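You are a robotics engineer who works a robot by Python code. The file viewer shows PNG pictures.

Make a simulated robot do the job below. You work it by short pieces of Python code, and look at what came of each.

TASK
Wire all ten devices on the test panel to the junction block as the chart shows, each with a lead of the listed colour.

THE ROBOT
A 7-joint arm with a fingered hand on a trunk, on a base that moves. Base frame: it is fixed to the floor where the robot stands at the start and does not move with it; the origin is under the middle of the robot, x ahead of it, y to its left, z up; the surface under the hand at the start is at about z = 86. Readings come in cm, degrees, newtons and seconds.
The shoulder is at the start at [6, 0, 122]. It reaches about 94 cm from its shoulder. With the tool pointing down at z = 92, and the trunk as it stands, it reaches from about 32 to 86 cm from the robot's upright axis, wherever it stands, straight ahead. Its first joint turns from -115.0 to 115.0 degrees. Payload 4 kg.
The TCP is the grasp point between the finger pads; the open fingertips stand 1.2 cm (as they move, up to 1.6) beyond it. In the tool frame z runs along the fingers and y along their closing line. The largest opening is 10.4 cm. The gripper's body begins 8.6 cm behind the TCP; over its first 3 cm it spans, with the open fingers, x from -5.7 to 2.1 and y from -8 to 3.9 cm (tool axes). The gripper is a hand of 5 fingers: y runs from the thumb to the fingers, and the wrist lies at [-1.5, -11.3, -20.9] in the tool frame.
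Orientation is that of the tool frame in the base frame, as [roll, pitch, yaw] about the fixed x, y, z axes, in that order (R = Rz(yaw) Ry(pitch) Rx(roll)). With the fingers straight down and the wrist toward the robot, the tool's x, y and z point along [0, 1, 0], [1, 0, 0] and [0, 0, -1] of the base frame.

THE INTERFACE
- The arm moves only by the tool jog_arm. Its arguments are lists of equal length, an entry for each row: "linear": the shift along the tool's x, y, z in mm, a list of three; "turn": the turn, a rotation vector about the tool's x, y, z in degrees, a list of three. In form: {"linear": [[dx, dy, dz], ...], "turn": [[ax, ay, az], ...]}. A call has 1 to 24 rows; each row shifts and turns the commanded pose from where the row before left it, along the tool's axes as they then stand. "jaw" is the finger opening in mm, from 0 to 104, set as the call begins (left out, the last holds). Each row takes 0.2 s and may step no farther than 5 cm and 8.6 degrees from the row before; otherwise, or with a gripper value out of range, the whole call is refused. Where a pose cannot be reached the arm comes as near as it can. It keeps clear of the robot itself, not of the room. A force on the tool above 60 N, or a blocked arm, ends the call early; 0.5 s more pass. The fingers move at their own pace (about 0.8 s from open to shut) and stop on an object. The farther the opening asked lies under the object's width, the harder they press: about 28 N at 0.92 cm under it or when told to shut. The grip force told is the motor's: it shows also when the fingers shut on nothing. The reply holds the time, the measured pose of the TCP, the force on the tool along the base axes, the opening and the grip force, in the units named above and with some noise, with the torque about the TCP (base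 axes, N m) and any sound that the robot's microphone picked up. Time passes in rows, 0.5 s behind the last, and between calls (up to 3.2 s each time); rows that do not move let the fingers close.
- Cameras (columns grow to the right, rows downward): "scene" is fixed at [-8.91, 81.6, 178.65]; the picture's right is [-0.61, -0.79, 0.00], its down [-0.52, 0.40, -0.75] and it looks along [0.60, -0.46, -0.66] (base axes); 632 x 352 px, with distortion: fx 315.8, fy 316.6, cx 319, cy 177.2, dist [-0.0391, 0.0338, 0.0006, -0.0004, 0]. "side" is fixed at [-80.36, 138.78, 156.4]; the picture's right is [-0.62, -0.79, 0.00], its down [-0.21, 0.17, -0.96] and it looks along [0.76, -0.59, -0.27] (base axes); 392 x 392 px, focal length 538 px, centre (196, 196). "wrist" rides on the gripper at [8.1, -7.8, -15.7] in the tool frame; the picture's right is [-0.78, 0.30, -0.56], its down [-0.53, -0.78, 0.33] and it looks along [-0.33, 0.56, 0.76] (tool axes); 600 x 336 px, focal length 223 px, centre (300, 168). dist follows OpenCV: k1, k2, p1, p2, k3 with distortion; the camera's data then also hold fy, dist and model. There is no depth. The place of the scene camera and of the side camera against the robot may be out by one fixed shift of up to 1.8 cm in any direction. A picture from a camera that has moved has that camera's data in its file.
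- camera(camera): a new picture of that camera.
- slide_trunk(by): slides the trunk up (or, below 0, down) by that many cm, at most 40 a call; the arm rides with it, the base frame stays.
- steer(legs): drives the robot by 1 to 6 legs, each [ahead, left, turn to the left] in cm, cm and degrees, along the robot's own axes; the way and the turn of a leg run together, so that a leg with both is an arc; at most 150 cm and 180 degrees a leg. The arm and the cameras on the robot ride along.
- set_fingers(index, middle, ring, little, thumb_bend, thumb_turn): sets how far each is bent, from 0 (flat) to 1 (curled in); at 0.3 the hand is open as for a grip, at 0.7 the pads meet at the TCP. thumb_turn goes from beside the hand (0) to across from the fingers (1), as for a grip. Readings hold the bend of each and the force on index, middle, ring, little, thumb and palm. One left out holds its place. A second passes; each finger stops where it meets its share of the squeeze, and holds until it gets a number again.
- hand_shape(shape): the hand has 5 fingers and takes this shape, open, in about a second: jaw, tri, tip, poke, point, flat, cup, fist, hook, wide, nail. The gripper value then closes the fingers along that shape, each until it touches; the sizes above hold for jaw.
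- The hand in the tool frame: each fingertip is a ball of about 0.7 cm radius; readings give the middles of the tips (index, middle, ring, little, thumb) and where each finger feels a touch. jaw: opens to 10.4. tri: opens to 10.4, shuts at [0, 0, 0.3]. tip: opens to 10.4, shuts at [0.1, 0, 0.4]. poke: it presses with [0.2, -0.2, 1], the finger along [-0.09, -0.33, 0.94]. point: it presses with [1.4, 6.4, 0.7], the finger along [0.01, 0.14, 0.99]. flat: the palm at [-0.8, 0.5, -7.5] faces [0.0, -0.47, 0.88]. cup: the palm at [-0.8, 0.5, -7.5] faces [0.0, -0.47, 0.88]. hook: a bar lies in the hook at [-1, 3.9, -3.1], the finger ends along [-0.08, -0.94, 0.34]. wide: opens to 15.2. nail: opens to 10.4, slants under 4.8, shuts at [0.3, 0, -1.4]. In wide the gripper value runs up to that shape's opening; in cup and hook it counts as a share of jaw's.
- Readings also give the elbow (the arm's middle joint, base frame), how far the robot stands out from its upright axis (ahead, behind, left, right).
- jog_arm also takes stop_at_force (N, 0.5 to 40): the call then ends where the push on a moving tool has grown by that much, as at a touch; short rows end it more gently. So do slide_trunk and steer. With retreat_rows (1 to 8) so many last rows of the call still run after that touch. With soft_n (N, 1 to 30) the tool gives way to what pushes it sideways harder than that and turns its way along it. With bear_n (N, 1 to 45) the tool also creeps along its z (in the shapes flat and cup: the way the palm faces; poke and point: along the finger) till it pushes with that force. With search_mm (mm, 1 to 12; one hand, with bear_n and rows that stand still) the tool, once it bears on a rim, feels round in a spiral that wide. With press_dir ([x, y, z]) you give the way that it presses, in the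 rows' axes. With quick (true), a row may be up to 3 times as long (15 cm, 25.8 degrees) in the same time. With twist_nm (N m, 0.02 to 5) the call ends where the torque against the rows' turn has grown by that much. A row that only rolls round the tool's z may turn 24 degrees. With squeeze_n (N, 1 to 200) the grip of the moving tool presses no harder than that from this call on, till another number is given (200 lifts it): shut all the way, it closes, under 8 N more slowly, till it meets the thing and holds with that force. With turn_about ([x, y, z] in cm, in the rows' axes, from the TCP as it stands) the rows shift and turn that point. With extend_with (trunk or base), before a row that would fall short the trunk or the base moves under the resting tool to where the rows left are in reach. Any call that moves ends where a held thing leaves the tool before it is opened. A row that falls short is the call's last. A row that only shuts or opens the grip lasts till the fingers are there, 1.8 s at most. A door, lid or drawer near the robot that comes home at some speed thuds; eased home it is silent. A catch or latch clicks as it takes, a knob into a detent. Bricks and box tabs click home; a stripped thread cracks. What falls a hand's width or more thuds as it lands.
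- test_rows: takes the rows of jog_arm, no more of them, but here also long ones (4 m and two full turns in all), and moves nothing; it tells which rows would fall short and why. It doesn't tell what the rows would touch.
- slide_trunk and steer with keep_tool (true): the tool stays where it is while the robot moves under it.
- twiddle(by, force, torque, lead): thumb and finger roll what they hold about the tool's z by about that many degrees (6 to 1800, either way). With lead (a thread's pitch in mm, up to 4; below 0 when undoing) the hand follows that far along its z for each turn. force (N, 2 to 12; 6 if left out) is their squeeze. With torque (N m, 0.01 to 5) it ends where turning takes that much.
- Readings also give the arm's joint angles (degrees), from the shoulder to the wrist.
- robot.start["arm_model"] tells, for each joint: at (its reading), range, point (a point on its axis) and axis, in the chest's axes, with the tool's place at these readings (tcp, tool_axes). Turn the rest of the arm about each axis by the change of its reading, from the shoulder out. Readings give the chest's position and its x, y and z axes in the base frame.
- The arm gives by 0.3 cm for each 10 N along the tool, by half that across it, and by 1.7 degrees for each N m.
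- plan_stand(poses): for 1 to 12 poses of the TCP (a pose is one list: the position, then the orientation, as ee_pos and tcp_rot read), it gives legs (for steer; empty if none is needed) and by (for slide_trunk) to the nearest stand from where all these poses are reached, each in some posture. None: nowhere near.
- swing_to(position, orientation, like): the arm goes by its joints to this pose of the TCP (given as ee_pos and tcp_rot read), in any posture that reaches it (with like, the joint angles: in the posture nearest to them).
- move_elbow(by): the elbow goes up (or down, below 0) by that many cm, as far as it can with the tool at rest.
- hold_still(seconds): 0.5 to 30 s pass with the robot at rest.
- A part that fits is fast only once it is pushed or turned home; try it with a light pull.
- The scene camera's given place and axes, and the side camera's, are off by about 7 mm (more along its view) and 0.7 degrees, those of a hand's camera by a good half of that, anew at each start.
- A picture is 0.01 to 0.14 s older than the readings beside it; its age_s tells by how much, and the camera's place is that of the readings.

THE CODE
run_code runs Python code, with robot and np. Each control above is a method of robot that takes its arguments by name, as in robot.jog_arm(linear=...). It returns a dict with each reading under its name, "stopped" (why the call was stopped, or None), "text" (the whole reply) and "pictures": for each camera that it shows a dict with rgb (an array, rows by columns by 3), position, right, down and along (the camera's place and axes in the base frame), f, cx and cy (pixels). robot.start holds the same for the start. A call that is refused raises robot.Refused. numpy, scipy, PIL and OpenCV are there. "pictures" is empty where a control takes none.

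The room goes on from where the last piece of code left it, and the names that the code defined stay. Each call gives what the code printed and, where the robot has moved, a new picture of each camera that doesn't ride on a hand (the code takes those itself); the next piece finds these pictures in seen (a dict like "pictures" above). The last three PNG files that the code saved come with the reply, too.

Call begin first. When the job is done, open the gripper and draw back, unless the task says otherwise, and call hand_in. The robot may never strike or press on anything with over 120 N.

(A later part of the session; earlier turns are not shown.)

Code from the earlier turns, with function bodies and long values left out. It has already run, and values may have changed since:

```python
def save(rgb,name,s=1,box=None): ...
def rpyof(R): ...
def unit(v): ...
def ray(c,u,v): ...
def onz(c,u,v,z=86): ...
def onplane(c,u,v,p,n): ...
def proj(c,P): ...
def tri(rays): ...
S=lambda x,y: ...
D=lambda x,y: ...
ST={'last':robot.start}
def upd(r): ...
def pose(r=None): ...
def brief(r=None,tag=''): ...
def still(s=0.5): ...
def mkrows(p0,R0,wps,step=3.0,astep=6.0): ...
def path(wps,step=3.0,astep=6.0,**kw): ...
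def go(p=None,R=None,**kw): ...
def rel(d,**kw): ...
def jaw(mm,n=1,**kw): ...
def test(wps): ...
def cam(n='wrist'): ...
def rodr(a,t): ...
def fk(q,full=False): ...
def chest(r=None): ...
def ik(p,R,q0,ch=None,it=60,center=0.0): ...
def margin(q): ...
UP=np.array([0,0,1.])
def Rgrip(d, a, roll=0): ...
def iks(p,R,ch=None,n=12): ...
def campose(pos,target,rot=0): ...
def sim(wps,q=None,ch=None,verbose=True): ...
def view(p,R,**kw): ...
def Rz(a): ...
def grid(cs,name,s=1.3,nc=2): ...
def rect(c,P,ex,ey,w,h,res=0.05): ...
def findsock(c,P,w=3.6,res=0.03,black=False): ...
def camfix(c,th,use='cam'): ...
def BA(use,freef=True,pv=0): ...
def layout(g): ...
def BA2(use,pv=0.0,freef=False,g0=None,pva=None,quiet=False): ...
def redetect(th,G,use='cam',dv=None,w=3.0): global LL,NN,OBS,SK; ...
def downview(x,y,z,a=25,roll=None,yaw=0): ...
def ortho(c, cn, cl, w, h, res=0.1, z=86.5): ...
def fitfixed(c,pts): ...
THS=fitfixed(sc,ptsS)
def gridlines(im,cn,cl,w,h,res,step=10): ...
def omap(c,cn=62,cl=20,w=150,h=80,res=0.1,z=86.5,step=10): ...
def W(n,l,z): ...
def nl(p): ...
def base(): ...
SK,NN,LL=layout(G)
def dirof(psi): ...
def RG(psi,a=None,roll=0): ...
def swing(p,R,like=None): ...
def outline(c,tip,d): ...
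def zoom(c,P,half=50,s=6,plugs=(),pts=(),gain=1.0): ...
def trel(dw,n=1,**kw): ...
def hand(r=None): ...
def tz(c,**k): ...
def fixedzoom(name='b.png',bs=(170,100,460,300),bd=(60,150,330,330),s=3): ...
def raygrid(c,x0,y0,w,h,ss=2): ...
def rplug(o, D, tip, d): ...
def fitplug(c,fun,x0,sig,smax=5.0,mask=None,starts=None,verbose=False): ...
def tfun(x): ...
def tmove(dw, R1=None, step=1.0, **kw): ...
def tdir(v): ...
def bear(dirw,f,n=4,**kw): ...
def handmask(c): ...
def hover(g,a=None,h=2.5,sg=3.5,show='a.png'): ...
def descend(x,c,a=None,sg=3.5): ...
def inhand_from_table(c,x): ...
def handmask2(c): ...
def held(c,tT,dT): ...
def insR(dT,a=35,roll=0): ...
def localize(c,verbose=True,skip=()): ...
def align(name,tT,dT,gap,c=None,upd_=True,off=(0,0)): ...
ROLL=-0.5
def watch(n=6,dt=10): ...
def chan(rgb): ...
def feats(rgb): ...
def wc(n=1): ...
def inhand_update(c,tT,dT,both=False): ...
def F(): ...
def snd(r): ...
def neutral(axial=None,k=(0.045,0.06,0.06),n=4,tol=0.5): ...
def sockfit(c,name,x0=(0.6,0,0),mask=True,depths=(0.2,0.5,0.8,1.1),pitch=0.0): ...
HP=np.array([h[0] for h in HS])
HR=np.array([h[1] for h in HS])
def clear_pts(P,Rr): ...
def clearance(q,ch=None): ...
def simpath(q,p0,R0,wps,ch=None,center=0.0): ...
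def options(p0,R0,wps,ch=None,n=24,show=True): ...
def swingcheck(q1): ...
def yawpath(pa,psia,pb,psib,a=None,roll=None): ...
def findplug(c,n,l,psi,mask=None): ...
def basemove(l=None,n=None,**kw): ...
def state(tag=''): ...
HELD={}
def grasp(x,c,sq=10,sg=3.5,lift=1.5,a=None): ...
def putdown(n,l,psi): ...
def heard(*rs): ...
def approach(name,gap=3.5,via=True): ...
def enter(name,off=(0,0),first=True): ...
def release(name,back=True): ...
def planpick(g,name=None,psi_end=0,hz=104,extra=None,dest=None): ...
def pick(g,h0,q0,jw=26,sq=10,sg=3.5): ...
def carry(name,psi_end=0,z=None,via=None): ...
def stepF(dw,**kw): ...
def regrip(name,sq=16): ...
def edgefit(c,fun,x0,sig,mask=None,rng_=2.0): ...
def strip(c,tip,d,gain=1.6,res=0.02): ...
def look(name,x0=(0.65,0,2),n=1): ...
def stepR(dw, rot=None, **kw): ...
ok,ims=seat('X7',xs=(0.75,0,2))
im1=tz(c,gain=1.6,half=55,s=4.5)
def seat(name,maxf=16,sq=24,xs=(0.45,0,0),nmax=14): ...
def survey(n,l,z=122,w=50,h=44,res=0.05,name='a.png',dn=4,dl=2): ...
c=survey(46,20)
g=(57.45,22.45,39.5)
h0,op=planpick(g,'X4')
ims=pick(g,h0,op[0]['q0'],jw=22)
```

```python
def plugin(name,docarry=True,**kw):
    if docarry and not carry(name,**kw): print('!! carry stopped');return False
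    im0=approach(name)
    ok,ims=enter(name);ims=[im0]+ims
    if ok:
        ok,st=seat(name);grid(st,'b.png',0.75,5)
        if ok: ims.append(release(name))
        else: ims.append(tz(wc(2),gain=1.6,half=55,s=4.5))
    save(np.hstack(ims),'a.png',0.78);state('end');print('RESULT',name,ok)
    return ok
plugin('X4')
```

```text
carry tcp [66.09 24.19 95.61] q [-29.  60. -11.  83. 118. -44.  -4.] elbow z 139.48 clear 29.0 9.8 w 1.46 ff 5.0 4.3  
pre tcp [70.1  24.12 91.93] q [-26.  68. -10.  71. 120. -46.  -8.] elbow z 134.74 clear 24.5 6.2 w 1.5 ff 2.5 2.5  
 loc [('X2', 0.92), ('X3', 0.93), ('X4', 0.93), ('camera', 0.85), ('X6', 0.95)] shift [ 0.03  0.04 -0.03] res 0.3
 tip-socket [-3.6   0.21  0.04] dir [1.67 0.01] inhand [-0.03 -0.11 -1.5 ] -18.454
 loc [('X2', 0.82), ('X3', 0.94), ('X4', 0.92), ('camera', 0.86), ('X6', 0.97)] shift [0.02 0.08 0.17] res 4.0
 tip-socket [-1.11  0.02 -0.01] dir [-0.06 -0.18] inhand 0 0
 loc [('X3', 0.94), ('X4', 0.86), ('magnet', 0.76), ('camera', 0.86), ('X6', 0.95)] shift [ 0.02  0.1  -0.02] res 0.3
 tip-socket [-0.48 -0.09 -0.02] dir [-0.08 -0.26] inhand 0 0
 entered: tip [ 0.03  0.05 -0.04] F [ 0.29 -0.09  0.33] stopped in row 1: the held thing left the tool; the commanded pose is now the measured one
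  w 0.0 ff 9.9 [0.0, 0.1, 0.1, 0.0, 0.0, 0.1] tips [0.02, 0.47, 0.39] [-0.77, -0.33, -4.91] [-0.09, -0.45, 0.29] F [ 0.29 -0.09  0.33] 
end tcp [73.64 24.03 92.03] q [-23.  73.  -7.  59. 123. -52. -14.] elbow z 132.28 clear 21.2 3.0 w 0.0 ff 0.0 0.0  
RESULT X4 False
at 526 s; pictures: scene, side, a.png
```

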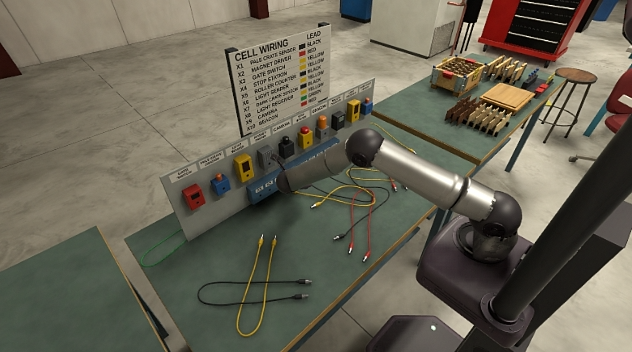

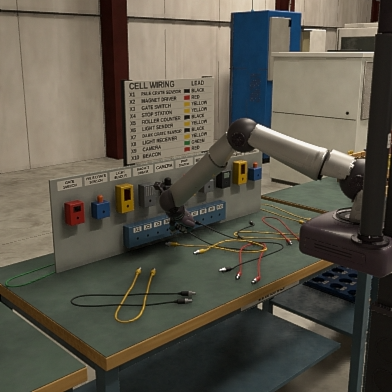

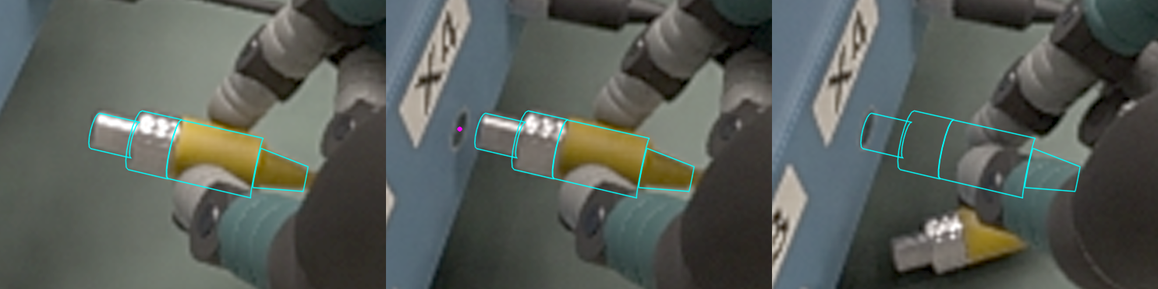

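```python
tmove(UP*5-NN*6,step=2);jaw(26)
c=survey(50,12,128,w=70,h=56,res=0.055,dn=4,dl=4)
cs_=camfix(cam('scene'),THS);save(omap(cs_,56,10,100,60,0.08,86.5,5),'b.png')
```

```text
survey tcp [ 50.21   8.68 108.89] q [ 25.  18.  16. 117. 156. -26. -68.] elbow z 154.6 clear 45.6 22.3 w 2.68 ff 0.0 0.1
at 533 s; pictures: scene, side, a.png, b.png
```

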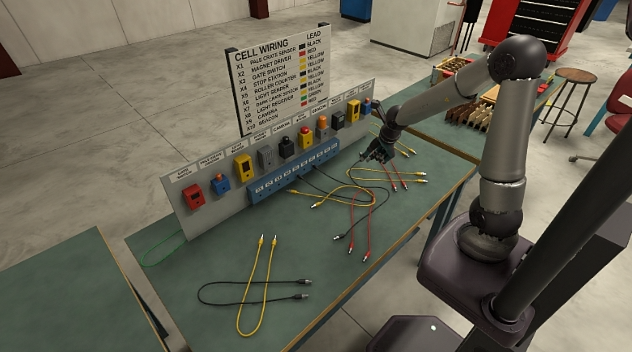

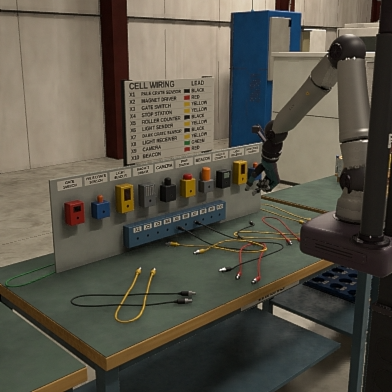

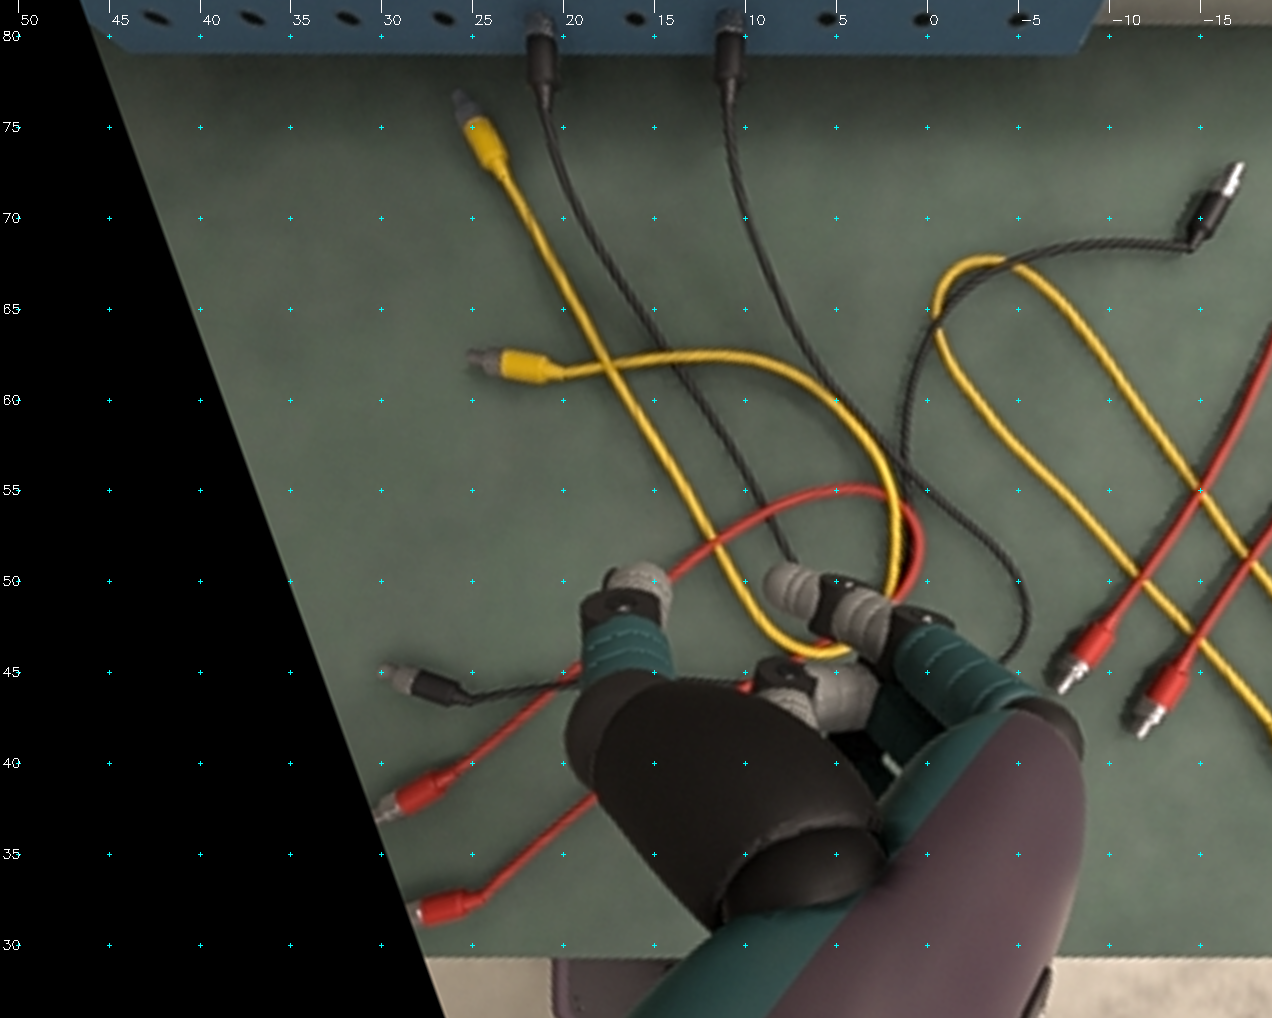

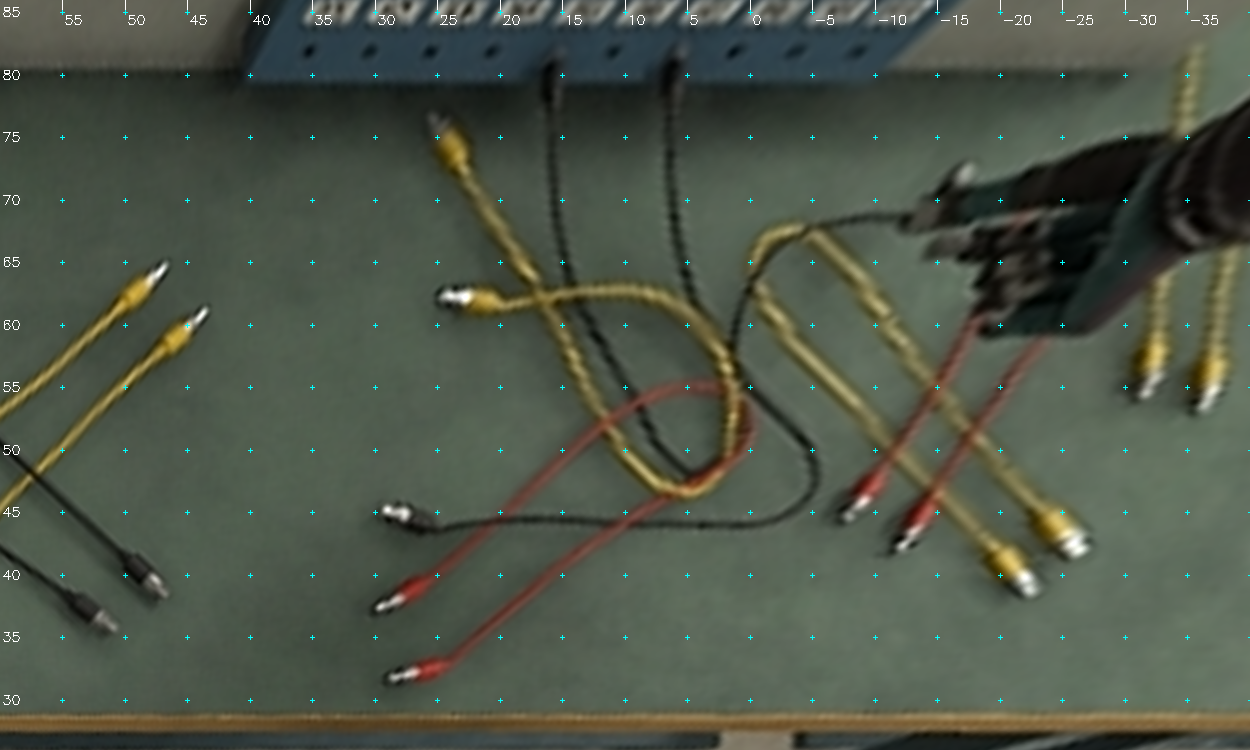

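```python
def state(tag=''):
    r=ST['last'];q=np.array(r['joint angles']);a,h,_,_=clearance(q)
    print(tag,'tcp',nl(pose()[0]),'q',q.round(0),'clear',round(a,1),round(h,1),'w',r['gripper_width'],'ff',r['finger_force'],r['finger forces'],snd(r) or '',r['stopped'] or '')
x,f=findplug(c,74.3,24.5,28);print(x)
h0,op=planpick((x[0],x[1],3),'X4')
swing(h0,RG(3),op[0]['q0']);jaw(25)
go(W(x[0]-3,x[1]+0.5,96),RG(3,35,ROLL),step=2);go(W(x[0]-3,x[1]+0.8,91),RG(3,35,ROLL),step=1,stop_at_force=3);still();state()
c=wc(2);x,f=findplug(c,*x,mask=handmask(c));print(x)
save(zoom(c,W(x[0],x[1],87),90,5,plugs=[tfun(x)],gain=1.5),'a.png')
```

```text
[73.6  23.91 30.01]
   [-19.  38.   9. 107. 103. -54.   5.] -> [-15.  74.   7.  57. 108. -55. -14.] {'margin': 53.48, 'err': 0.0, 'arm': 20.0, 'hand': 1.21, 'elbow': 129.03, 'trav': 129.12, 'score': 62.66}
   [  4.  45.  39. 107.  89. -71.   6.] -> [ -4.  78.  32.  57.  86. -67. -12.] {'margin': 44.87, 'err': 0.0, 'arm': 19.19, 'hand': 1.21, 'elbow': 126.75, 'trav': 128.44, 'score': 59.97}
   [-74.  66. -68. 107.  22.  26. 113.] -> [-45.  91. -65.  57.  25.  41. 124.] {'margin': 44.65, 'err': 0.0, 'arm': 18.01, 'hand': 1.2, 'elbow': 118.7, 'trav': 128.37, 'score': 50.26}
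   [-78.  77. -78. 107.  48.  33.  93.] -> [-47.  99. -80.  57.  47.  46. 115.] {'margin': 40.77, 'err': 0.0, 'arm': 16.11, 'hand': 1.2, 'elbow': 113.96, 'trav': 127.46, 'score': 44.57}
 swing [ 39.7  18.1 103.4  56. ]
 tcp [70.58 24.84 91.19] q [-17.  69.   6.  71. 101. -52.  -4.] clear 23.6 5.3 w 2.58 ff 0.0 [0.0, 0.0, 0.0, 0.1, 0.1, 0.0]  
[73.56 24.05 30.41]
at 541 s; pictures: scene, side, a.png
```

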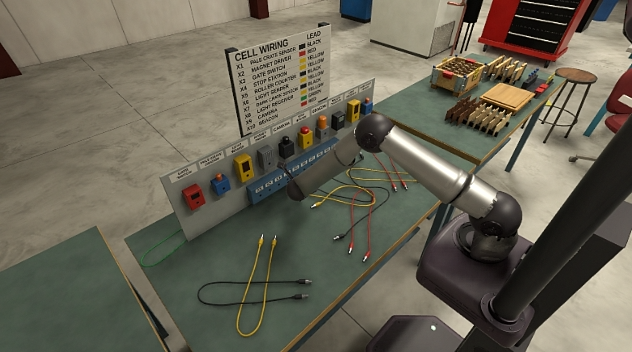

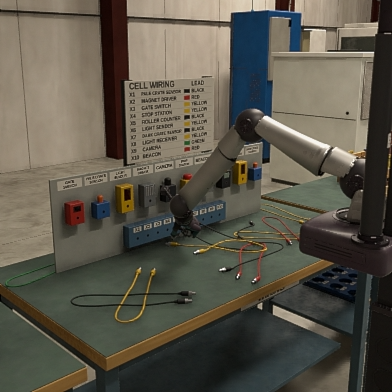

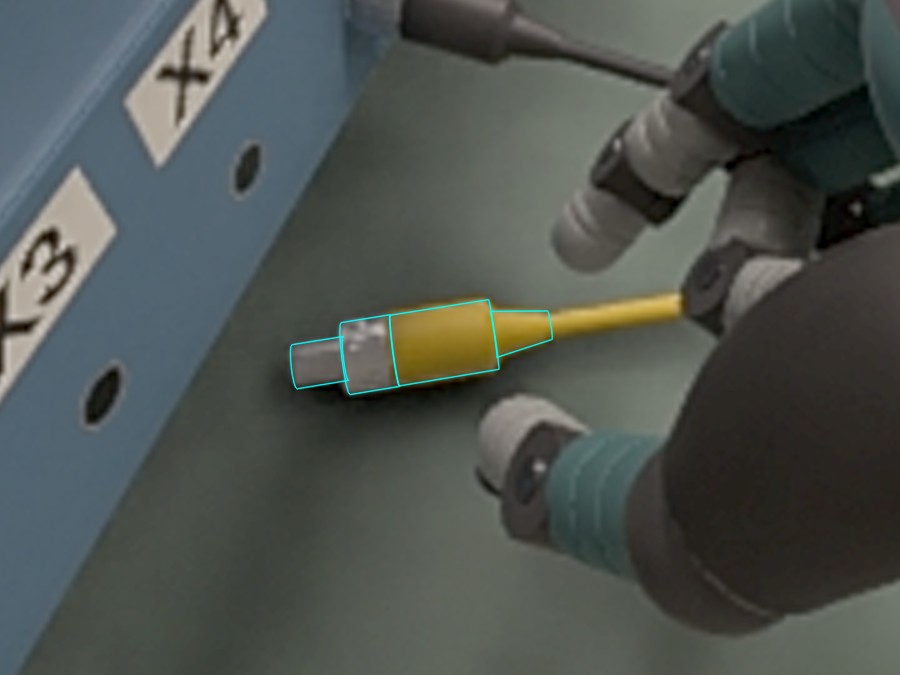

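```python
p=c['tool'][0];tg=W(x[0]-0.15,x[1]+0.1,87.9)
r=tmove(tg-p,step=0.4,stop_at_force=3);state()
r=tmove(-UP*1.6,step=0.2,stop_at_force=3);state()
if pose()[0][2]<87.6:
    r=bear(-UP,3,5,jaw=20);r=bear(-UP,3,6,jaw=0,squeeze_n=8);hand();print(r.get('touch'))
    c=wc();im=tz(c,gain=1.6,half=55,s=5)
    tmove(UP*0.8,step=0.4);state()
    tmove(-NN*3+LL*3,step=0.7,stop_at_force=3);state()
    c=wc();save(np.hstack([im,tz(c,gain=1.6,half=55,s=5)]),'a.png')
```

```text
tcp [73.48 24.17 88.11] q [-15.  76.   7.  62. 101. -52.  -7.] clear 20.9 2.2 w 2.58 ff 0.1 [0.1, 0.1, 0.1, 0.0, 0.0, 0.1]  
 tcp [73.26 24.11 87.34] q [-15.  77.   7.  61. 101. -51.  -7.] clear 20.8 1.5 w 2.2 ff 0.1 [0.0, 0.0, 0.0, 0.1, 2.5, 0.0] {'stopped in row 7': "the force on the tool changed by as much as was asked; the commanded pose now lies on the row's line, as far along as the tool got"} stopped in row 7: the force on the tool changed by as much as was asked; the commanded pose now lies on the row's line, as far along as the tool got
  w 1.04 ff 8.3 [7.4, 0.0, 0.0, 0.0, 8.3, 0.0] tips [0.12, 1.19, 0.41] [-0.76, -0.18, -5.76] [0.12, -1.42, 0.33] F [-0.51  0.43  2.91] 
[[-0.23, 0.73, 0.37], None, None, None, [0.13, -0.85, 0.52]]
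 tcp [73.33 24.19 87.97] q [-15.  76.   7.  62. 101. -52.  -7.] clear 20.8 2.1 w 1.13 ff 3.8 [3.2, 0.0, 0.1, 0.0, 3.3, 0.0]  
 tcp [70.35 27.09 87.88] q [-18.  74.   7.  67. 100. -54.  -2.] clear 23.1 2.0 w 1.14 ff 3.4 [3.1, 0.0, 0.0, 0.0, 3.2, 0.1]
at 552 s; pictures: scene, side, a.png
```

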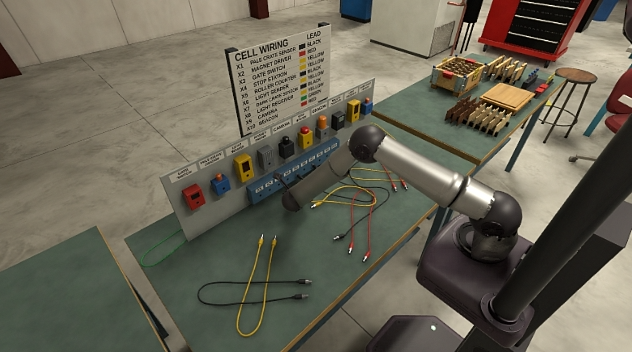

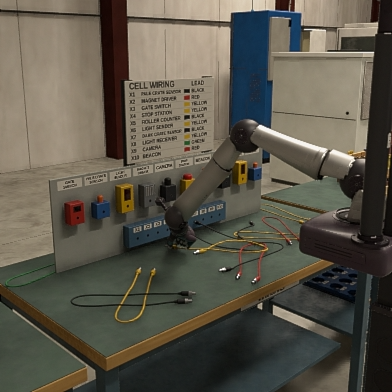

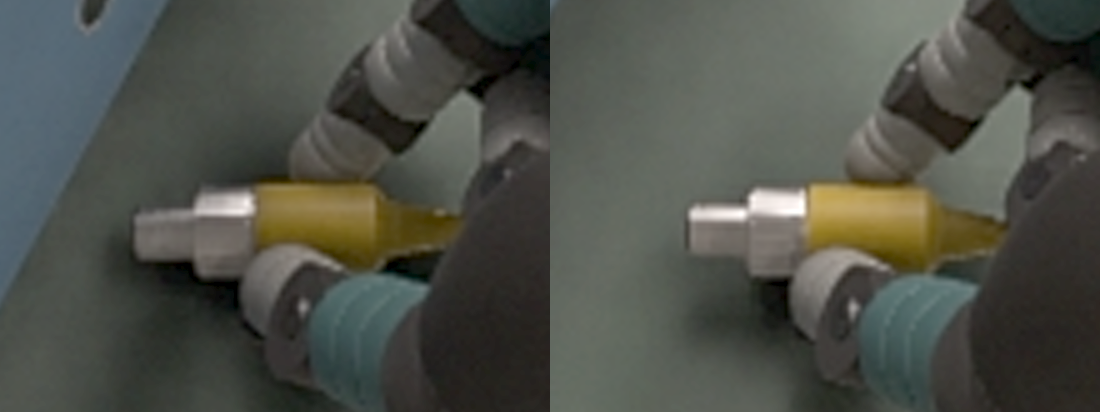

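```python
SQ={'n':10}
def topup(target=8.0):
    for k in range(2):
        r=ST['last'];ff=r['finger forces'];f=0.5*(ff[0]+ff[4])
        if r['gripper_width']<0.4 or f<0.5: print('!! nothing held');return False
        if f>target*0.75 or SQ['n']>=199: return True
        new=SQ['n']*target/f;SQ['n']=200 if new>30 else new
        jaw(0,2,squeeze_n=float(SQ['n']));print('  topup',round(f,1),'->',round(SQ['n'],1),ST['last']['finger forces'])
    return True
def gopath(wps,step=1.5,astep=4,chunk=6,**kw):
    p0,R0=pose();lin,tur=mkrows(p0,R0,wps,step,astep)
    for i in range(0,len(lin),chunk):
        r=upd(robot.jog_arm(linear=lin[i:i+chunk],turn=tur[i:i+chunk],**kw))
        if r['stopped']: print('STOPPED',r['stopped']);return False
        if not topup(): return False
        a,h,_,_=clearance(np.array(r['joint angles']))
        if a<6: print('!! arm low');return False
    return np.linalg.norm(pose()[0]-wps[-1][0])<1
_grasp0=grasp
def grasp(x,c,sq=10,**k):
    SQ['n']=sq;im=_grasp0(x,c,sq=sq,**k)
    if im is not None: topup()
    return im
def carry(name,psi_end=0,z=None,via=None):
    g=HELD['g'];p=pose()[0];q=nl(p);dest=SK[name]-NN*11+UP*4
    z=z or max(96,dest[2]-4)
    mid=W(min(q[0],64),q[1],z)
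    if not gopath([(mid,RG(g[2],35,ROLL))]): return False
    if via is None: wp=yawpath(mid,g[2],dest,psi_end)
    else: wp=yawpath(mid,g[2],via[0],via[1])+yawpath(via[0],via[1],dest,psi_end)
    for w in wp:
        ok=gopath([w]);state(' carry')
        if not ok: return False
    return True
def approach(name,gap=3.5,via=True):
    tT,dT=HELD['t'],HELD['d'];Ri=insR(dT);p=SK[name]-NN*gap-Ri@tT
    wp=[(p-NN*1.0+UP*2.5,Ri)] if via else []
    gopath(wp+[(p,Ri)]);still();topup();state('pre')
    c,t2,d2,dw,dR,e=align(name,tT,dT,1.2,wc(2))
    im=tz(c,gain=1.6,plugs=[held(c,t2,d2)],pts=[SK[name]],half=55,s=4.5)
    HELD.update(t=t2,d=d2,dw=dw,dR=dR)
    return im
def enter(name,off=(0,0),first=True):
    t2,d2=HELD['t'],HELD['d']
    if first: tmove(HELD['dw']+LL*off[0]+UP*off[1],HELD['dR'],step=0.5,stop_at_force=4);still();topup()
    c,_,_,dw,dR,e=align(name,t2,d2,0.45,upd_=False,off=off)
    tmove(dw,step=0.4,stop_at_force=4);topup()
    c,_,_,dw,dR,e=align(name,t2,d2,0.3,upd_=False,off=off)
    if np.abs(nl(dw)[1:]).max()>0.08: tmove(dw,stop_at_force=4)
    im=tz(c,gain=1.6,plugs=[held(c,t2,d2)],pts=[SK[name]],half=55,s=4.5)
    for i in range(7):
        if not topup(): break
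        r,f_=stepF(NN*0.18)
        if -f_[0]>2.3 or r['stopped']: break
    c=localize(wc(),False,skip=(name,));e=nl(held(c,t2,d2)[0]-SK[name]);print(' entered: tip',e,'F',f_,r['stopped'] or '');hand()
    im2=tz(c,gain=1.6,plugs=[held(c,t2,d2)],half=55,s=4.5)
    return e[0]>0.25 and ST['last']['gripper_width']>0.4,[im,im2]
tmove(-NN*2+LL*2,step=0.7)
r=tmove(UP*-1.2,step=0.2,stop_at_force=2);jaw(26,3);tmove(UP*2.5);still();c=wc(2)
q=nl(c['tool'][0]);x,f=findplug(c,q[0]+0.2,q[1],19,mask=handmask(c));print(x,f)
x,c,im=hover(x);im2=grasp(x,c);HELD['g']=x;state();save(np.hstack([im,im2]),'a.png')
```

```text
[68.96 28.89 38.83] 0.3110543525751826
plug [68.74 28.9  38.65] 0.336
touch [68.51 28.68 87.33] stopped in row 8: the force on the tool 
  w 0.88 ff 10.0 [9.0, 0.0, 0.0, 0.1, 12.0, 0.0] tips [0.06, 0.97, 0.45] [-0.93, -0.25, -5.83] [0.13, -1.42, 0.29] F [-0.59  0.73  3.55] 
  z 87.05 [[0.06, 0.62, 0.48], None, None, None, [-0.15, -1.11, 0.62]]
  in hand [ 2.63 -0.31  2.32] [ 0.81 -0.03  0.58] shift [-0.12 -0.27 -1.39] depth 0.37
  w 0.89 ff 4.8 [4.2, 0.0, 0.1, 0.0, 4.3, 0.0] tips [0.14, 1.1, 0.38] [-0.94, -0.35, -5.63] [0.13, -1.42, 0.29] F [ 0.06  0.1  -0.53] 
  topup 4.2 -> 18.8 [7.8, 0.0, 0.0, 0.0, 7.7, 0.0]
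 tcp [68.51 28.78 88.52] q [-15.  66.   2.  87.  52. -30.  20.] clear 25.7 2.7 w 0.87 ff 8.6 [7.8, 0.0, 0.0, 0.0, 7.7, 0.0]
at 571 s; pictures: scene, side, a.png
```

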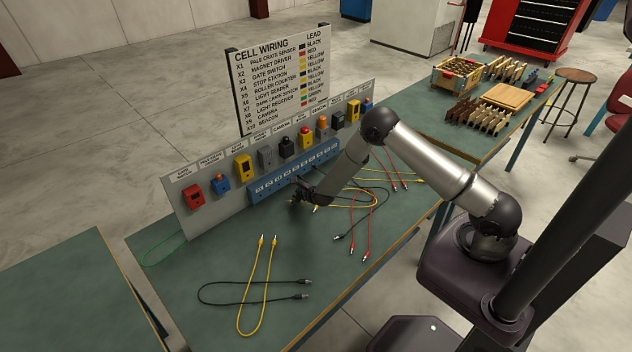

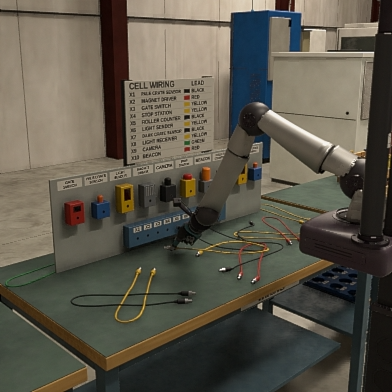

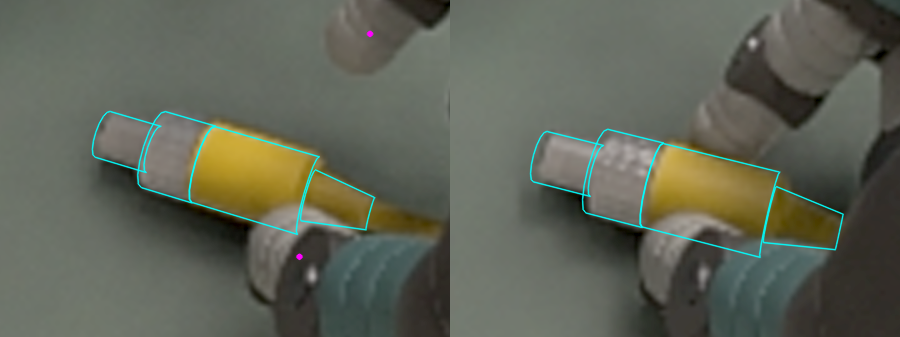

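```python
def seat(name,maxf=16,sq=24,xs=(0.45,0,0),nmax=14):
    ff=ST['last']['finger forces'];f=0.5*(ff[0]+ff[4]);want=SQ['n']*21/max(f,1)
    r,f_=stepF([0,0,0],jaw=0,squeeze_n=float(want) if want<30 else 200)
    ff=r['finger forces']
    if 0.5*(ff[0]+ff[4])<15:
        # the hand has capped its squeeze: start the plug so that it stays, then grip afresh
        for i in range(3):
            if -f_[0]>4.5: break
            r,f_=stepR(NN*0.15+LL*np.clip(f_[1]*0.08,-0.1,0.1)+UP*np.clip(f_[2]*0.08,-0.1,0.1),-UP*0.5)
        c,x_,fun,pm=look(name,xs);print('   weak grip',ff,'depth',x_,f_)
        if x_[0]<0.45: return False,[strip(c,*fun(x_))]
        trel(NN*f_[0]*0.04,1);regrip(name);xs=x_
        r,f_=stepF([0,0,0],jaw=0,squeeze_n=sq)
    pA=pose()[0];snap=False;extra=0;xs=np.array(xs,float);ims=[]
    for i in range(nmax):
        c,xs,fun,pm=look(name,xs);ims.append(strip(c,*fun(xs)))
        p,R=c['tool'];cl=clear_pts((p+HP@R.T)[:2],HR[:2]).min()
        lat=f_[1:];m=np.linalg.norm(lat)
        push=0.24 if (m<1.3 and -f_[0]<maxf and abs(xs[2])<3.5) else (0.0 if m>2.2 or -f_[0]>=maxf or abs(xs[2])>3.5 else 0.1)
        yaw=np.clip(xs[2]+(1.0 if push>0.2 else 0),-3,3) if not snap else 0
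        if abs(yaw)<0.8: yaw=0
        if cl<0.9 and yaw>0 and not snap: print('   camera near the panel');break
        if snap: push=0.2
        cor=np.clip(lat*0.08,-0.2,0.2);ff=0.25*push if -f_[0]>3 else 0
        r,f_=stepR(NN*push+LL*(cor[0]+np.radians(yaw)*2.7)+UP*(cor[1]+ff),-UP*yaw);adv=nl(pose()[0]-pA)
        print('   seen',xs,'pinch',pm,'| push',push,f_,r['finger forces'][0],heard(r),r['stopped'] or '')
        if 'snap' in heard(r) or 'click' in heard(r): snap=True;xs[0]=1.05
        if snap:
            extra+=1
            if (extra>1 and -f_[0]>11) or extra>3: break
        if r['stopped'] or adv[0]>1.3 or abs(f_[2])>4.5 or -f_[0]>maxf+3 or pm[0]>-1.5: break
        if -f_[0]>=maxf and m<0.8 and abs(xs[2])<1.5: break
    trel(NN*f_[0]*0.045+UP*f_[0]*0.01,1)
    return snap,ims
_regrip0=regrip
def regrip(name,sq=16):
    _regrip0(name,sq);SQ['n']=sq
plugin('X4')
```

```text
carry tcp [65.96 24.19 95.69] q [-20.  59.   3.  83. 106. -53.  -1.] clear 28.3 10.0 w 0.91 ff 8.5 [8.5, 0.0, 0.0, 0.1, 8.6, 0.0]  
pre tcp [70.28 24.   92.05] q [-18.  68.   3.  71. 107. -53.  -3.] clear 23.7 6.1 w 0.91 ff 8.7 [8.5, 0.0, 0.0, 0.0, 8.6, 0.0]  
 loc [('X2', 0.93), ('X3', 0.94), ('X4', 0.94), ('camera', 0.85), ('X6', 0.93)] shift [0.09 0.   0.11] res 0.5
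 tip-socket [-3.49  0.07 -0.  ] dir [-0.32  0.45] inhand [0.   0.02 0.64] -16.625
 loc [('X2', 0.9), ('X3', 0.94), ('X4', 0.93), ('camera', 0.85), ('X6', 0.95)] shift [-0.02  0.03  0.05] res 1.9
 tip-socket [-1.22 -0.01 -0.  ] dir [-0.24 -0.25] inhand 0 0
 loc [('X3', 0.93), ('X4', 0.93), ('camera', 0.89), ('X6', 0.97), ('X8', 0.9)] shift [0.07 0.1  0.04] res 0.7
 tip-socket [-0.45 -0.12 -0.01] dir [-0.24 -0.29] inhand 0 0
 entered: tip [ 0.55  0.09 -0.01] F [-3.01 -0.36  0.06] 
  w 0.73 ff 18.3 [15.9, 0.1, 0.0, 0.0, 15.6, 0.0] tips [0.07, 0.83, 0.39] [-0.95, -0.21, -5.92] [0.1, -1.32, 0.29] F [-3.01 -0.36  0.06] 
   weak grip [0.1, 0.1, 0.1, 0.0, 0.0, 0.0] depth [ 0.79 -0.   -0.77] [ 0.16 -0.03  0.17]
 regrip [ 0.47 -0.06  3.47] move [-0.9   0.14 -0.18]
  w 0.0 ff 15.7 [0.0, 0.0, 0.0, 0.0, 0.0, 0.1] tips [0.15, 0.22, 0.44] [-0.75, -0.44, -5.44] [-0.09, -0.54, 0.19] F [ 0.    0.01 -0.06] 
   seen [ 0.51 -0.03 -1.16] pinch [-3.09 -0.03 -0.03] | push 0.24 [ 0.08 -0.09 -0.11] 0.1  
   seen [ 0.9   0.03 -0.26] pinch [-2.85  0.03 -0.02] | push 0.24 [-0.14 -0.14 -0.27] 0.0  
   seen [  0.85   0.04 -11.31] pinch [-2.61  0.06 -0.  ] | push 0.0 [ 0.03  0.39 -0.27] 0.1  
   seen [  1.27   0.02 -12.99] pinch [-2.56 -0.13 -0.01] | push 0.0 [ 0.04 -0.21  0.14] 0.1  
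   seen [  1.22  -0.04 -12.09] pinch [-2.59 -0.24 -0.  ] | push 0.0 [ 0.17 -0.06 -0.17] 0.1  
   seen [  1.19  -0.07 -11.19] pinch [-2.59 -0.33 -0.03] | push 0.0 [0.29 0.12 0.08] 0.0  
   seen [ 1.15 -0.14 -8.23] pinch [-2.53 -0.54 -0.03] | push 0.0 [-0.5   0.14 -0.22] 0.1  
   seen [ 1.09 -0.18 -6.94] pinch [-2.51 -0.65 -0.07] | push 0.0 [-0.44 -0.04  0.09] 0.0  
   seen [ 1.05 -0.16 -4.37] pinch [-2.55 -0.75 -0.06] | push 0.0 [ 0.16 -0.02 -0.19] 0.0  
   seen [ 1.   -0.19 -0.9 ] pinch [-2.51 -0.93 -0.09] | push 0.24 [-0.17  0.22 -0.04] 0.0  
   seen [ 1.07 -0.19 -2.19] pinch [-2.32 -0.89 -0.08] | push 0.24 [ 0.36 -0.18  0.02] 0.0  
   seen [ 1.08 -0.19 -3.09] pinch [-2.04 -0.89 -0.06] | push 0.24 [ 0.44  0.41 -0.03] 0.1  
   seen [ 1.08 -0.28 -0.9 ] pinch [-1.82 -1.06 -0.03] | push 0.24 [ 0.18  0.27 -0.16] 0.0  
end tcp [75.31 23.05 91.81] q [-12.  67.   0.  72.  89. -30. -10.] clear 22.5 0.8 w 0.0 ff 24.5 [0.1, 0.0, 0.0, 0.0, 0.0, 0.0]  
RESULT X4 False
at 618 s; pictures: scene, side, b.png, a.png
```

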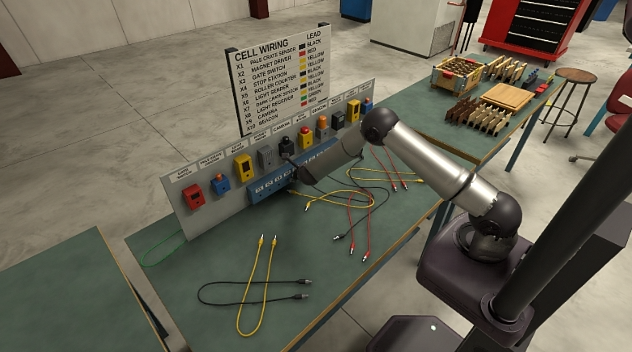

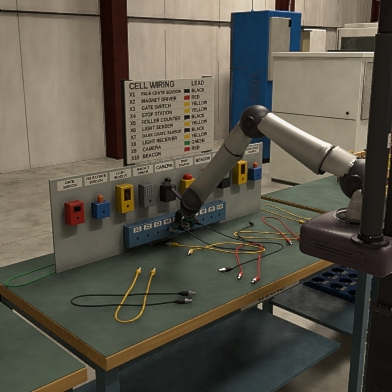

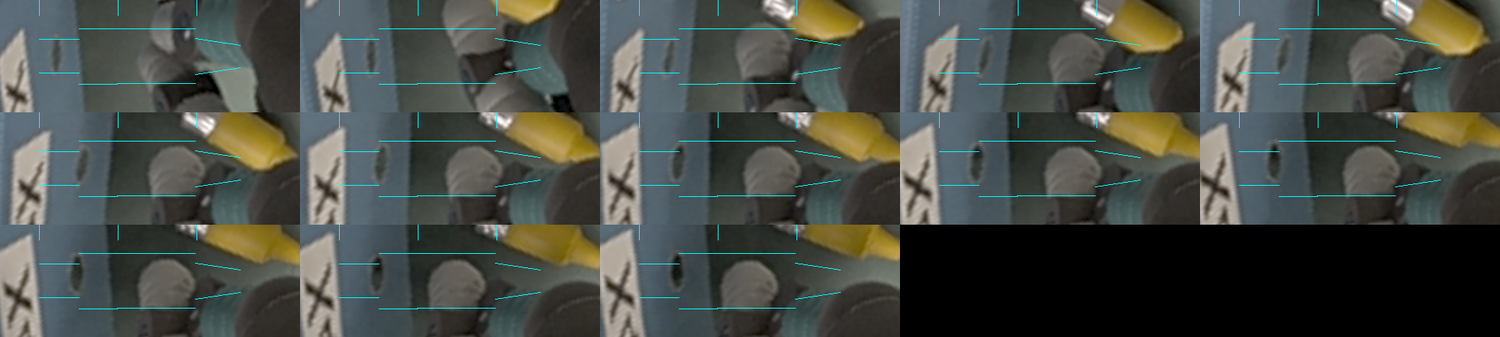

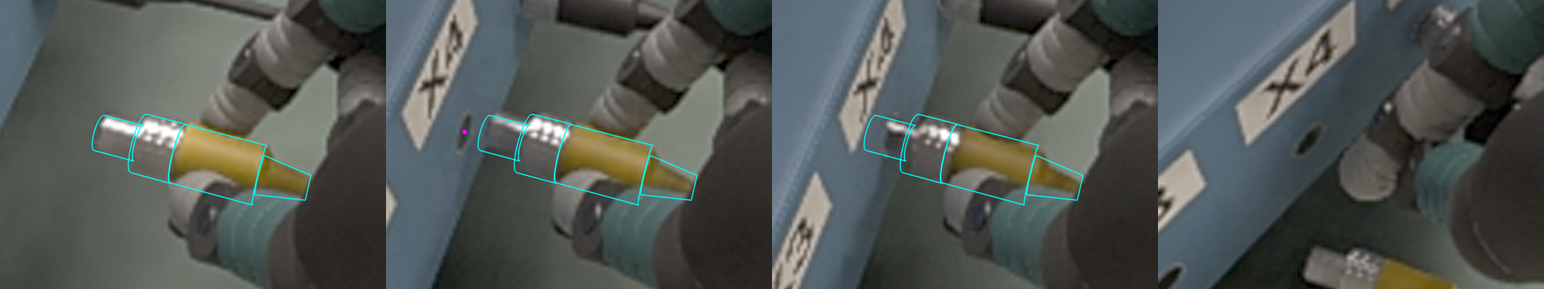

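```python
tmove(-NN*4+UP*1.5+LL*1.0,step=1,stop_at_force=3);jaw(25)
go(W(67,27,96),RG(10,35,ROLL),step=1.5);still();c=localize(wc(2));state()
save(omap(c,67,24,30,22,0.035,86.6,2),'a.png')
print(sockfit(c,'X5',mask=False)[0])
```

```text
loc [('X1', 0.92), ('X2', 0.92), ('X3', 0.94), ('X4', 0.95), ('magnet', 0.88), ('camera', 0.89), ('stop', 0.96)] shift [-0.03 -0.04 -0.01] res 1.0
 tcp [66.96 27.33 95.92] q [-21.  58.   2.  85. 100. -46.  -1.] clear 29.1 10.1 w 2.61 ff 0.1 [0.0, 0.0, 0.0, 0.0, 0.0, 0.1]  
[ 0.9  -0.    0.39]
at 626 s; pictures: scene, side, a.png
```

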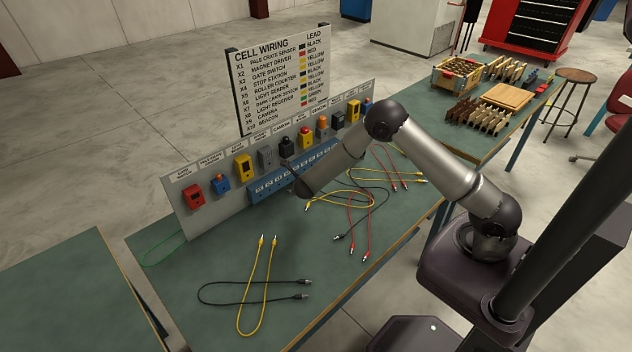

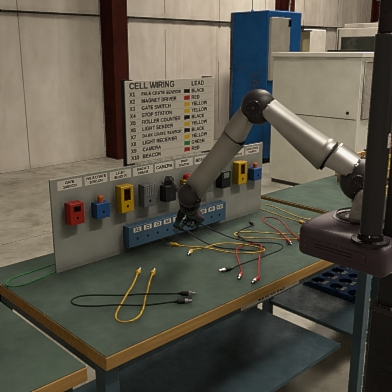

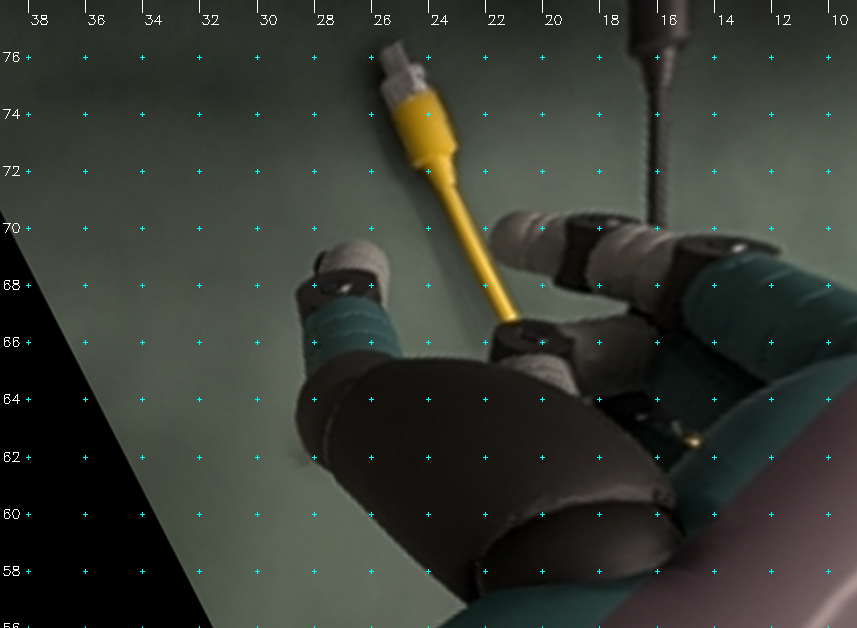

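```python
x,f=findplug(c,73.3,24.3,20,mask=handmask(c));print(x)
go(W(x[0]-3,x[1]+0.6,91.5),RG(3,35,ROLL),step=1,stop_at_force=3);still();c=localize(wc(3))
xs,fun=sockfit(c,'X5',depths=(1.0,));print(xs)
save(np.hstack([strip(c,SK['X5']+NN*1.12,NN),strip(c,SK['X7']+NN*1.12,NN)]),'b.png',1.8)
x,f=findplug(c,*x,mask=handmask(c));print(x)
p=c['tool'][0];tg=W(x[0]-0.15,x[1]+0.1,87.9)
r=tmove(tg-p,step=0.4,stop_at_force=3);r=tmove(-UP*1.6,step=0.2,stop_at_force=3);print(nl(pose()[0]))
if pose()[0][2]<87.6:
    r=bear(-UP,3,5,jaw=20);r=bear(-UP,3,6,jaw=0,squeeze_n=7);hand()
    tmove(UP*0.8,step=0.4);tmove(-NN*3+LL*4,step=0.7,stop_at_force=3);tmove(-NN*2+LL*3,Rz(15),step=0.7,stop_at_force=3);hand()
    r=tmove(UP*-1.2,step=0.2,stop_at_force=2);jaw(26,3);tmove(UP*2.5);still();c=wc(2)
    q=nl(c['tool'][0]);x,f=findplug(c,q[0]+0.2,q[1],35,mask=handmask(c));print(x,f)
    save(zoom(c,W(x[0],x[1],87),70,5,plugs=[tfun(x)],gain=1.5),'a.png')
```

```text
[73.27 24.13 23.64]
 loc [('X2', 0.92), ('X3', 0.93), ('X4', 0.94), ('camera', 0.83), ('X6', 0.94)] shift [ 0.07  0.14 -0.05] res 0.4
[0.96 0.04 0.9 ]
[73.28 24.17 23.91]
[73.25 24.2  87.18]
  w 1.27 ff 7.0 [5.7, 0.1, 0.0, 0.1, 8.8, 0.1] tips [0.05, 1.28, 0.43] [-0.83, -0.35, -5.78] [-0.03, -1.2, 0.29] F [-0.87  0.63  3.37] 
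  w 1.11 ff 7.0 [5.5, 0.0, 0.0, 0.1, 5.6, 0.0] tips [0.05, 1.42, 0.35] [-0.83, -0.35, -5.78] [0.07, -1.14, 0.37] F [ 0.4  -1.05  0.  ] 
[68.6  31.13 36.74] 0.32480165469058475
at 648 s; pictures: scene, side, b.png, a.png
```

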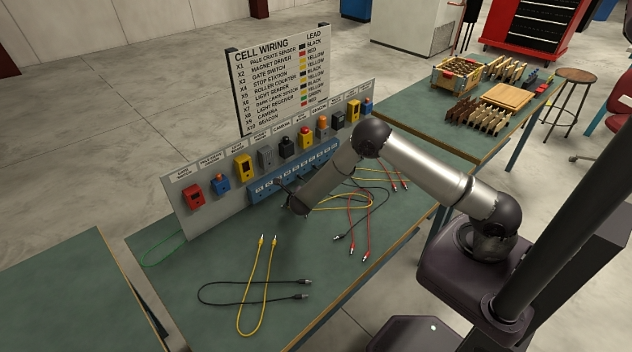

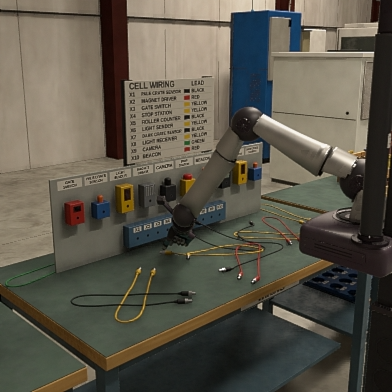

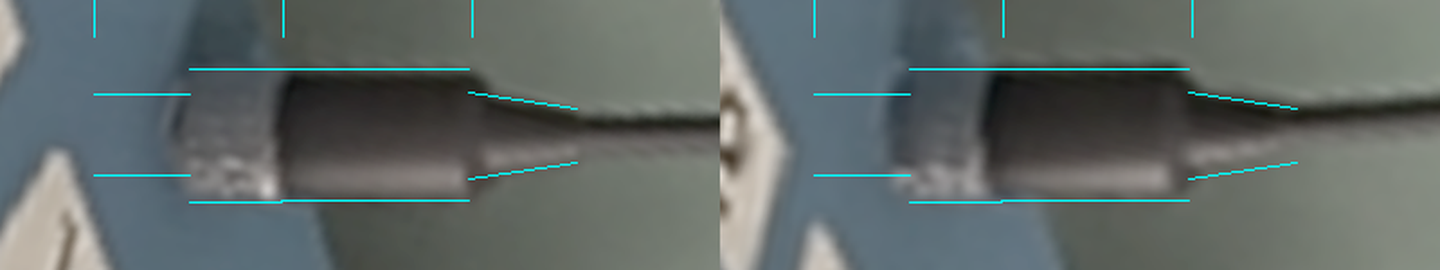

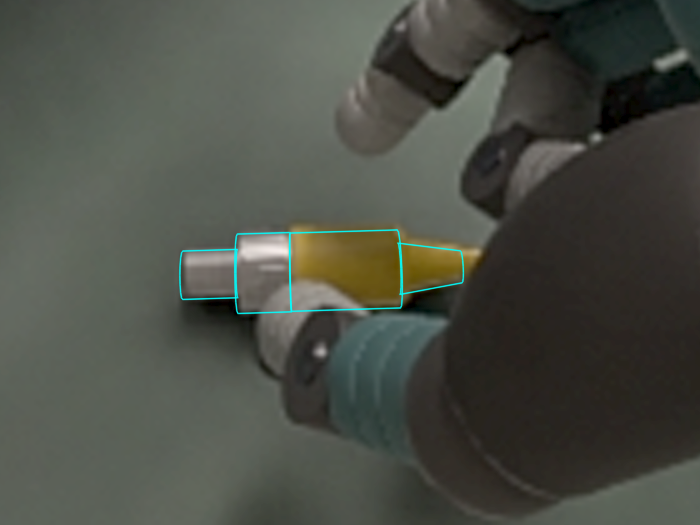

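```python
def meantouch(n=5):
    T=[];Ff=[]
    for i in range(n):
        r=still(0.5);t=r.get('touch')
        if not t or t[0] is None or t[4] is None: return None
        T.append([t[0],t[4]]);Ff.append([r['finger forces'][0],r['finger forces'][4],r['finger_force'],r['gripper_width']])
    T=np.mean(T,0);dn=np.array([-0.574,0,0.819]);al=np.array([0.819,0,0.574])
    print('   touch depth',(T@dn).round(2),'along',(T@al).round(2),'y',T[:,1].round(2),'F',np.mean(Ff,0).round(1),'tips',r['fingertips'][0],r['fingertips'][4])
    return T
def trial(x,pre,bn,roll,sq=10):
    global ROLL
    ROLL=roll
    x,c,im=hover(x);descend(x,c)
    if pre:
        trel(UP*0.2);jaw(pre,3);r=bear(-UP,bn,8)
    else: r=bear(-UP,bn,6,jaw=20)
    hand()
    r=bear(-UP,bn,6,jaw=0,squeeze_n=sq);hand();print('   z',pose()[0][2])
    tmove(UP*1.0,step=0.5);meantouch()
    jaw(0,2,squeeze_n=200);t0=ST['last']['t']
    for i in range(5):
        r=still(3);print('     ',round(r['t']-t0),r['gripper_width'],r['finger_force'],r['finger forces'][0],r['finger forces'][4])
        if r['finger forces'][0]<0.5: break
    else:
        meantouch(3);jaw(0,1,squeeze_n=8);tmove(UP*-1.3,step=0.2,stop_at_force=2)
    jaw(26,3);tmove(UP*2.5);still();c=wc(1);x,f=findplug(c,*x,mask=handmask(c));ROLL=-0.5
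    return x
print('A');x=trial(x,16,4,-0.5)
print('B');x=trial(x,0,9,2.0)
```

```text
A
plug [68.45 30.99 37.09] 0.337
touch [68.21 30.95 87.2 ] stopped in row 8: the force on the tool 
  w 1.58 ff 1.1 [0.6, 0.0, 0.0, 0.0, 2.5, 0.1] tips [-0.06, 1.33, 0.42] [-0.98, -0.4, -4.95] [0.11, -1.4, 0.24] F [-0.57 -0.01  2.37] 
  w 1.26 ff 9.9 [8.2, 0.0, 0.1, 0.0, 10.0, 0.1] tips [0.19, 1.11, 0.28] [-0.75, -0.3, -5.81] [0.09, -1.28, 0.32] F [-1.2   0.1   4.14] 
   z 87.18
   touch depth [0.32 0.37] along [0.25 0.12] y [ 0.73 -0.7 ] F [7.8 7.6 9.9 1.2] tips [0.07, 1.19, 0.27] [0.0, -1.17, 0.31]
      3 0.93 28.0 21.6 22.5
      6 0.92 27.8 21.8 22.6
      9 0.92 28.0 21.6 22.6
      12 0.94 28.2 21.6 22.6
      15 0.94 28.0 21.6 22.6
   touch depth [0.38 0.3 ] along [0.23 0.2 ] y [ 0.71 -0.6 ] F [21.6 22.6 28.   0.9] tips [0.13, 1.03, 0.3] [0.03, -0.95, 0.18]
B
plug [68.45 31.09 39.33] 0.334
touch [68.29 30.95 87.26] stopped in row 8: the force on the tool 
  w 1.92 ff 0.0 [6.8, 0.0, 0.0, 0.0, 4.1, 0.0] tips [0.07, 1.35, 0.31] [-0.94, -0.4, -5.0] [0.06, -1.4, 0.18] F [-0.17 -1.51  7.96] 
  w 1.55 ff 10.2 [14.6, 0.0, 0.0, 0.0, 8.8, 0.0] tips [0.08, 1.18, 0.28] [-0.91, -0.32, -5.83] [0.1, -1.11, 0.29] F [ 0.09 -1.8   8.73] 
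   z 87.18
   touch depth [0.32 0.38] along [0.24 0.16] y [ 0.79 -0.7 ] F [2.8 2.6 4.2 1.4] tips [0.08, 1.28, 0.5] [0.03, -1.22, 0.3]
      3 1.16 12.9 9.4 9.6
      6 1.16 12.7 9.4 9.7
      9 1.13 12.2 9.7 9.9
      12 1.14 12.9 9.8 10.2
      15 1.14 12.9 10.0 9.9
   touch depth [0.34 0.23] along [0.38 0.34] y [ 0.81 -0.6 ] F [10.  10.  12.3  1.1] tips [0.12, 1.19, 0.32] [0.17, -1.09, 0.36]
at 721 s; pictures: scene, side
```

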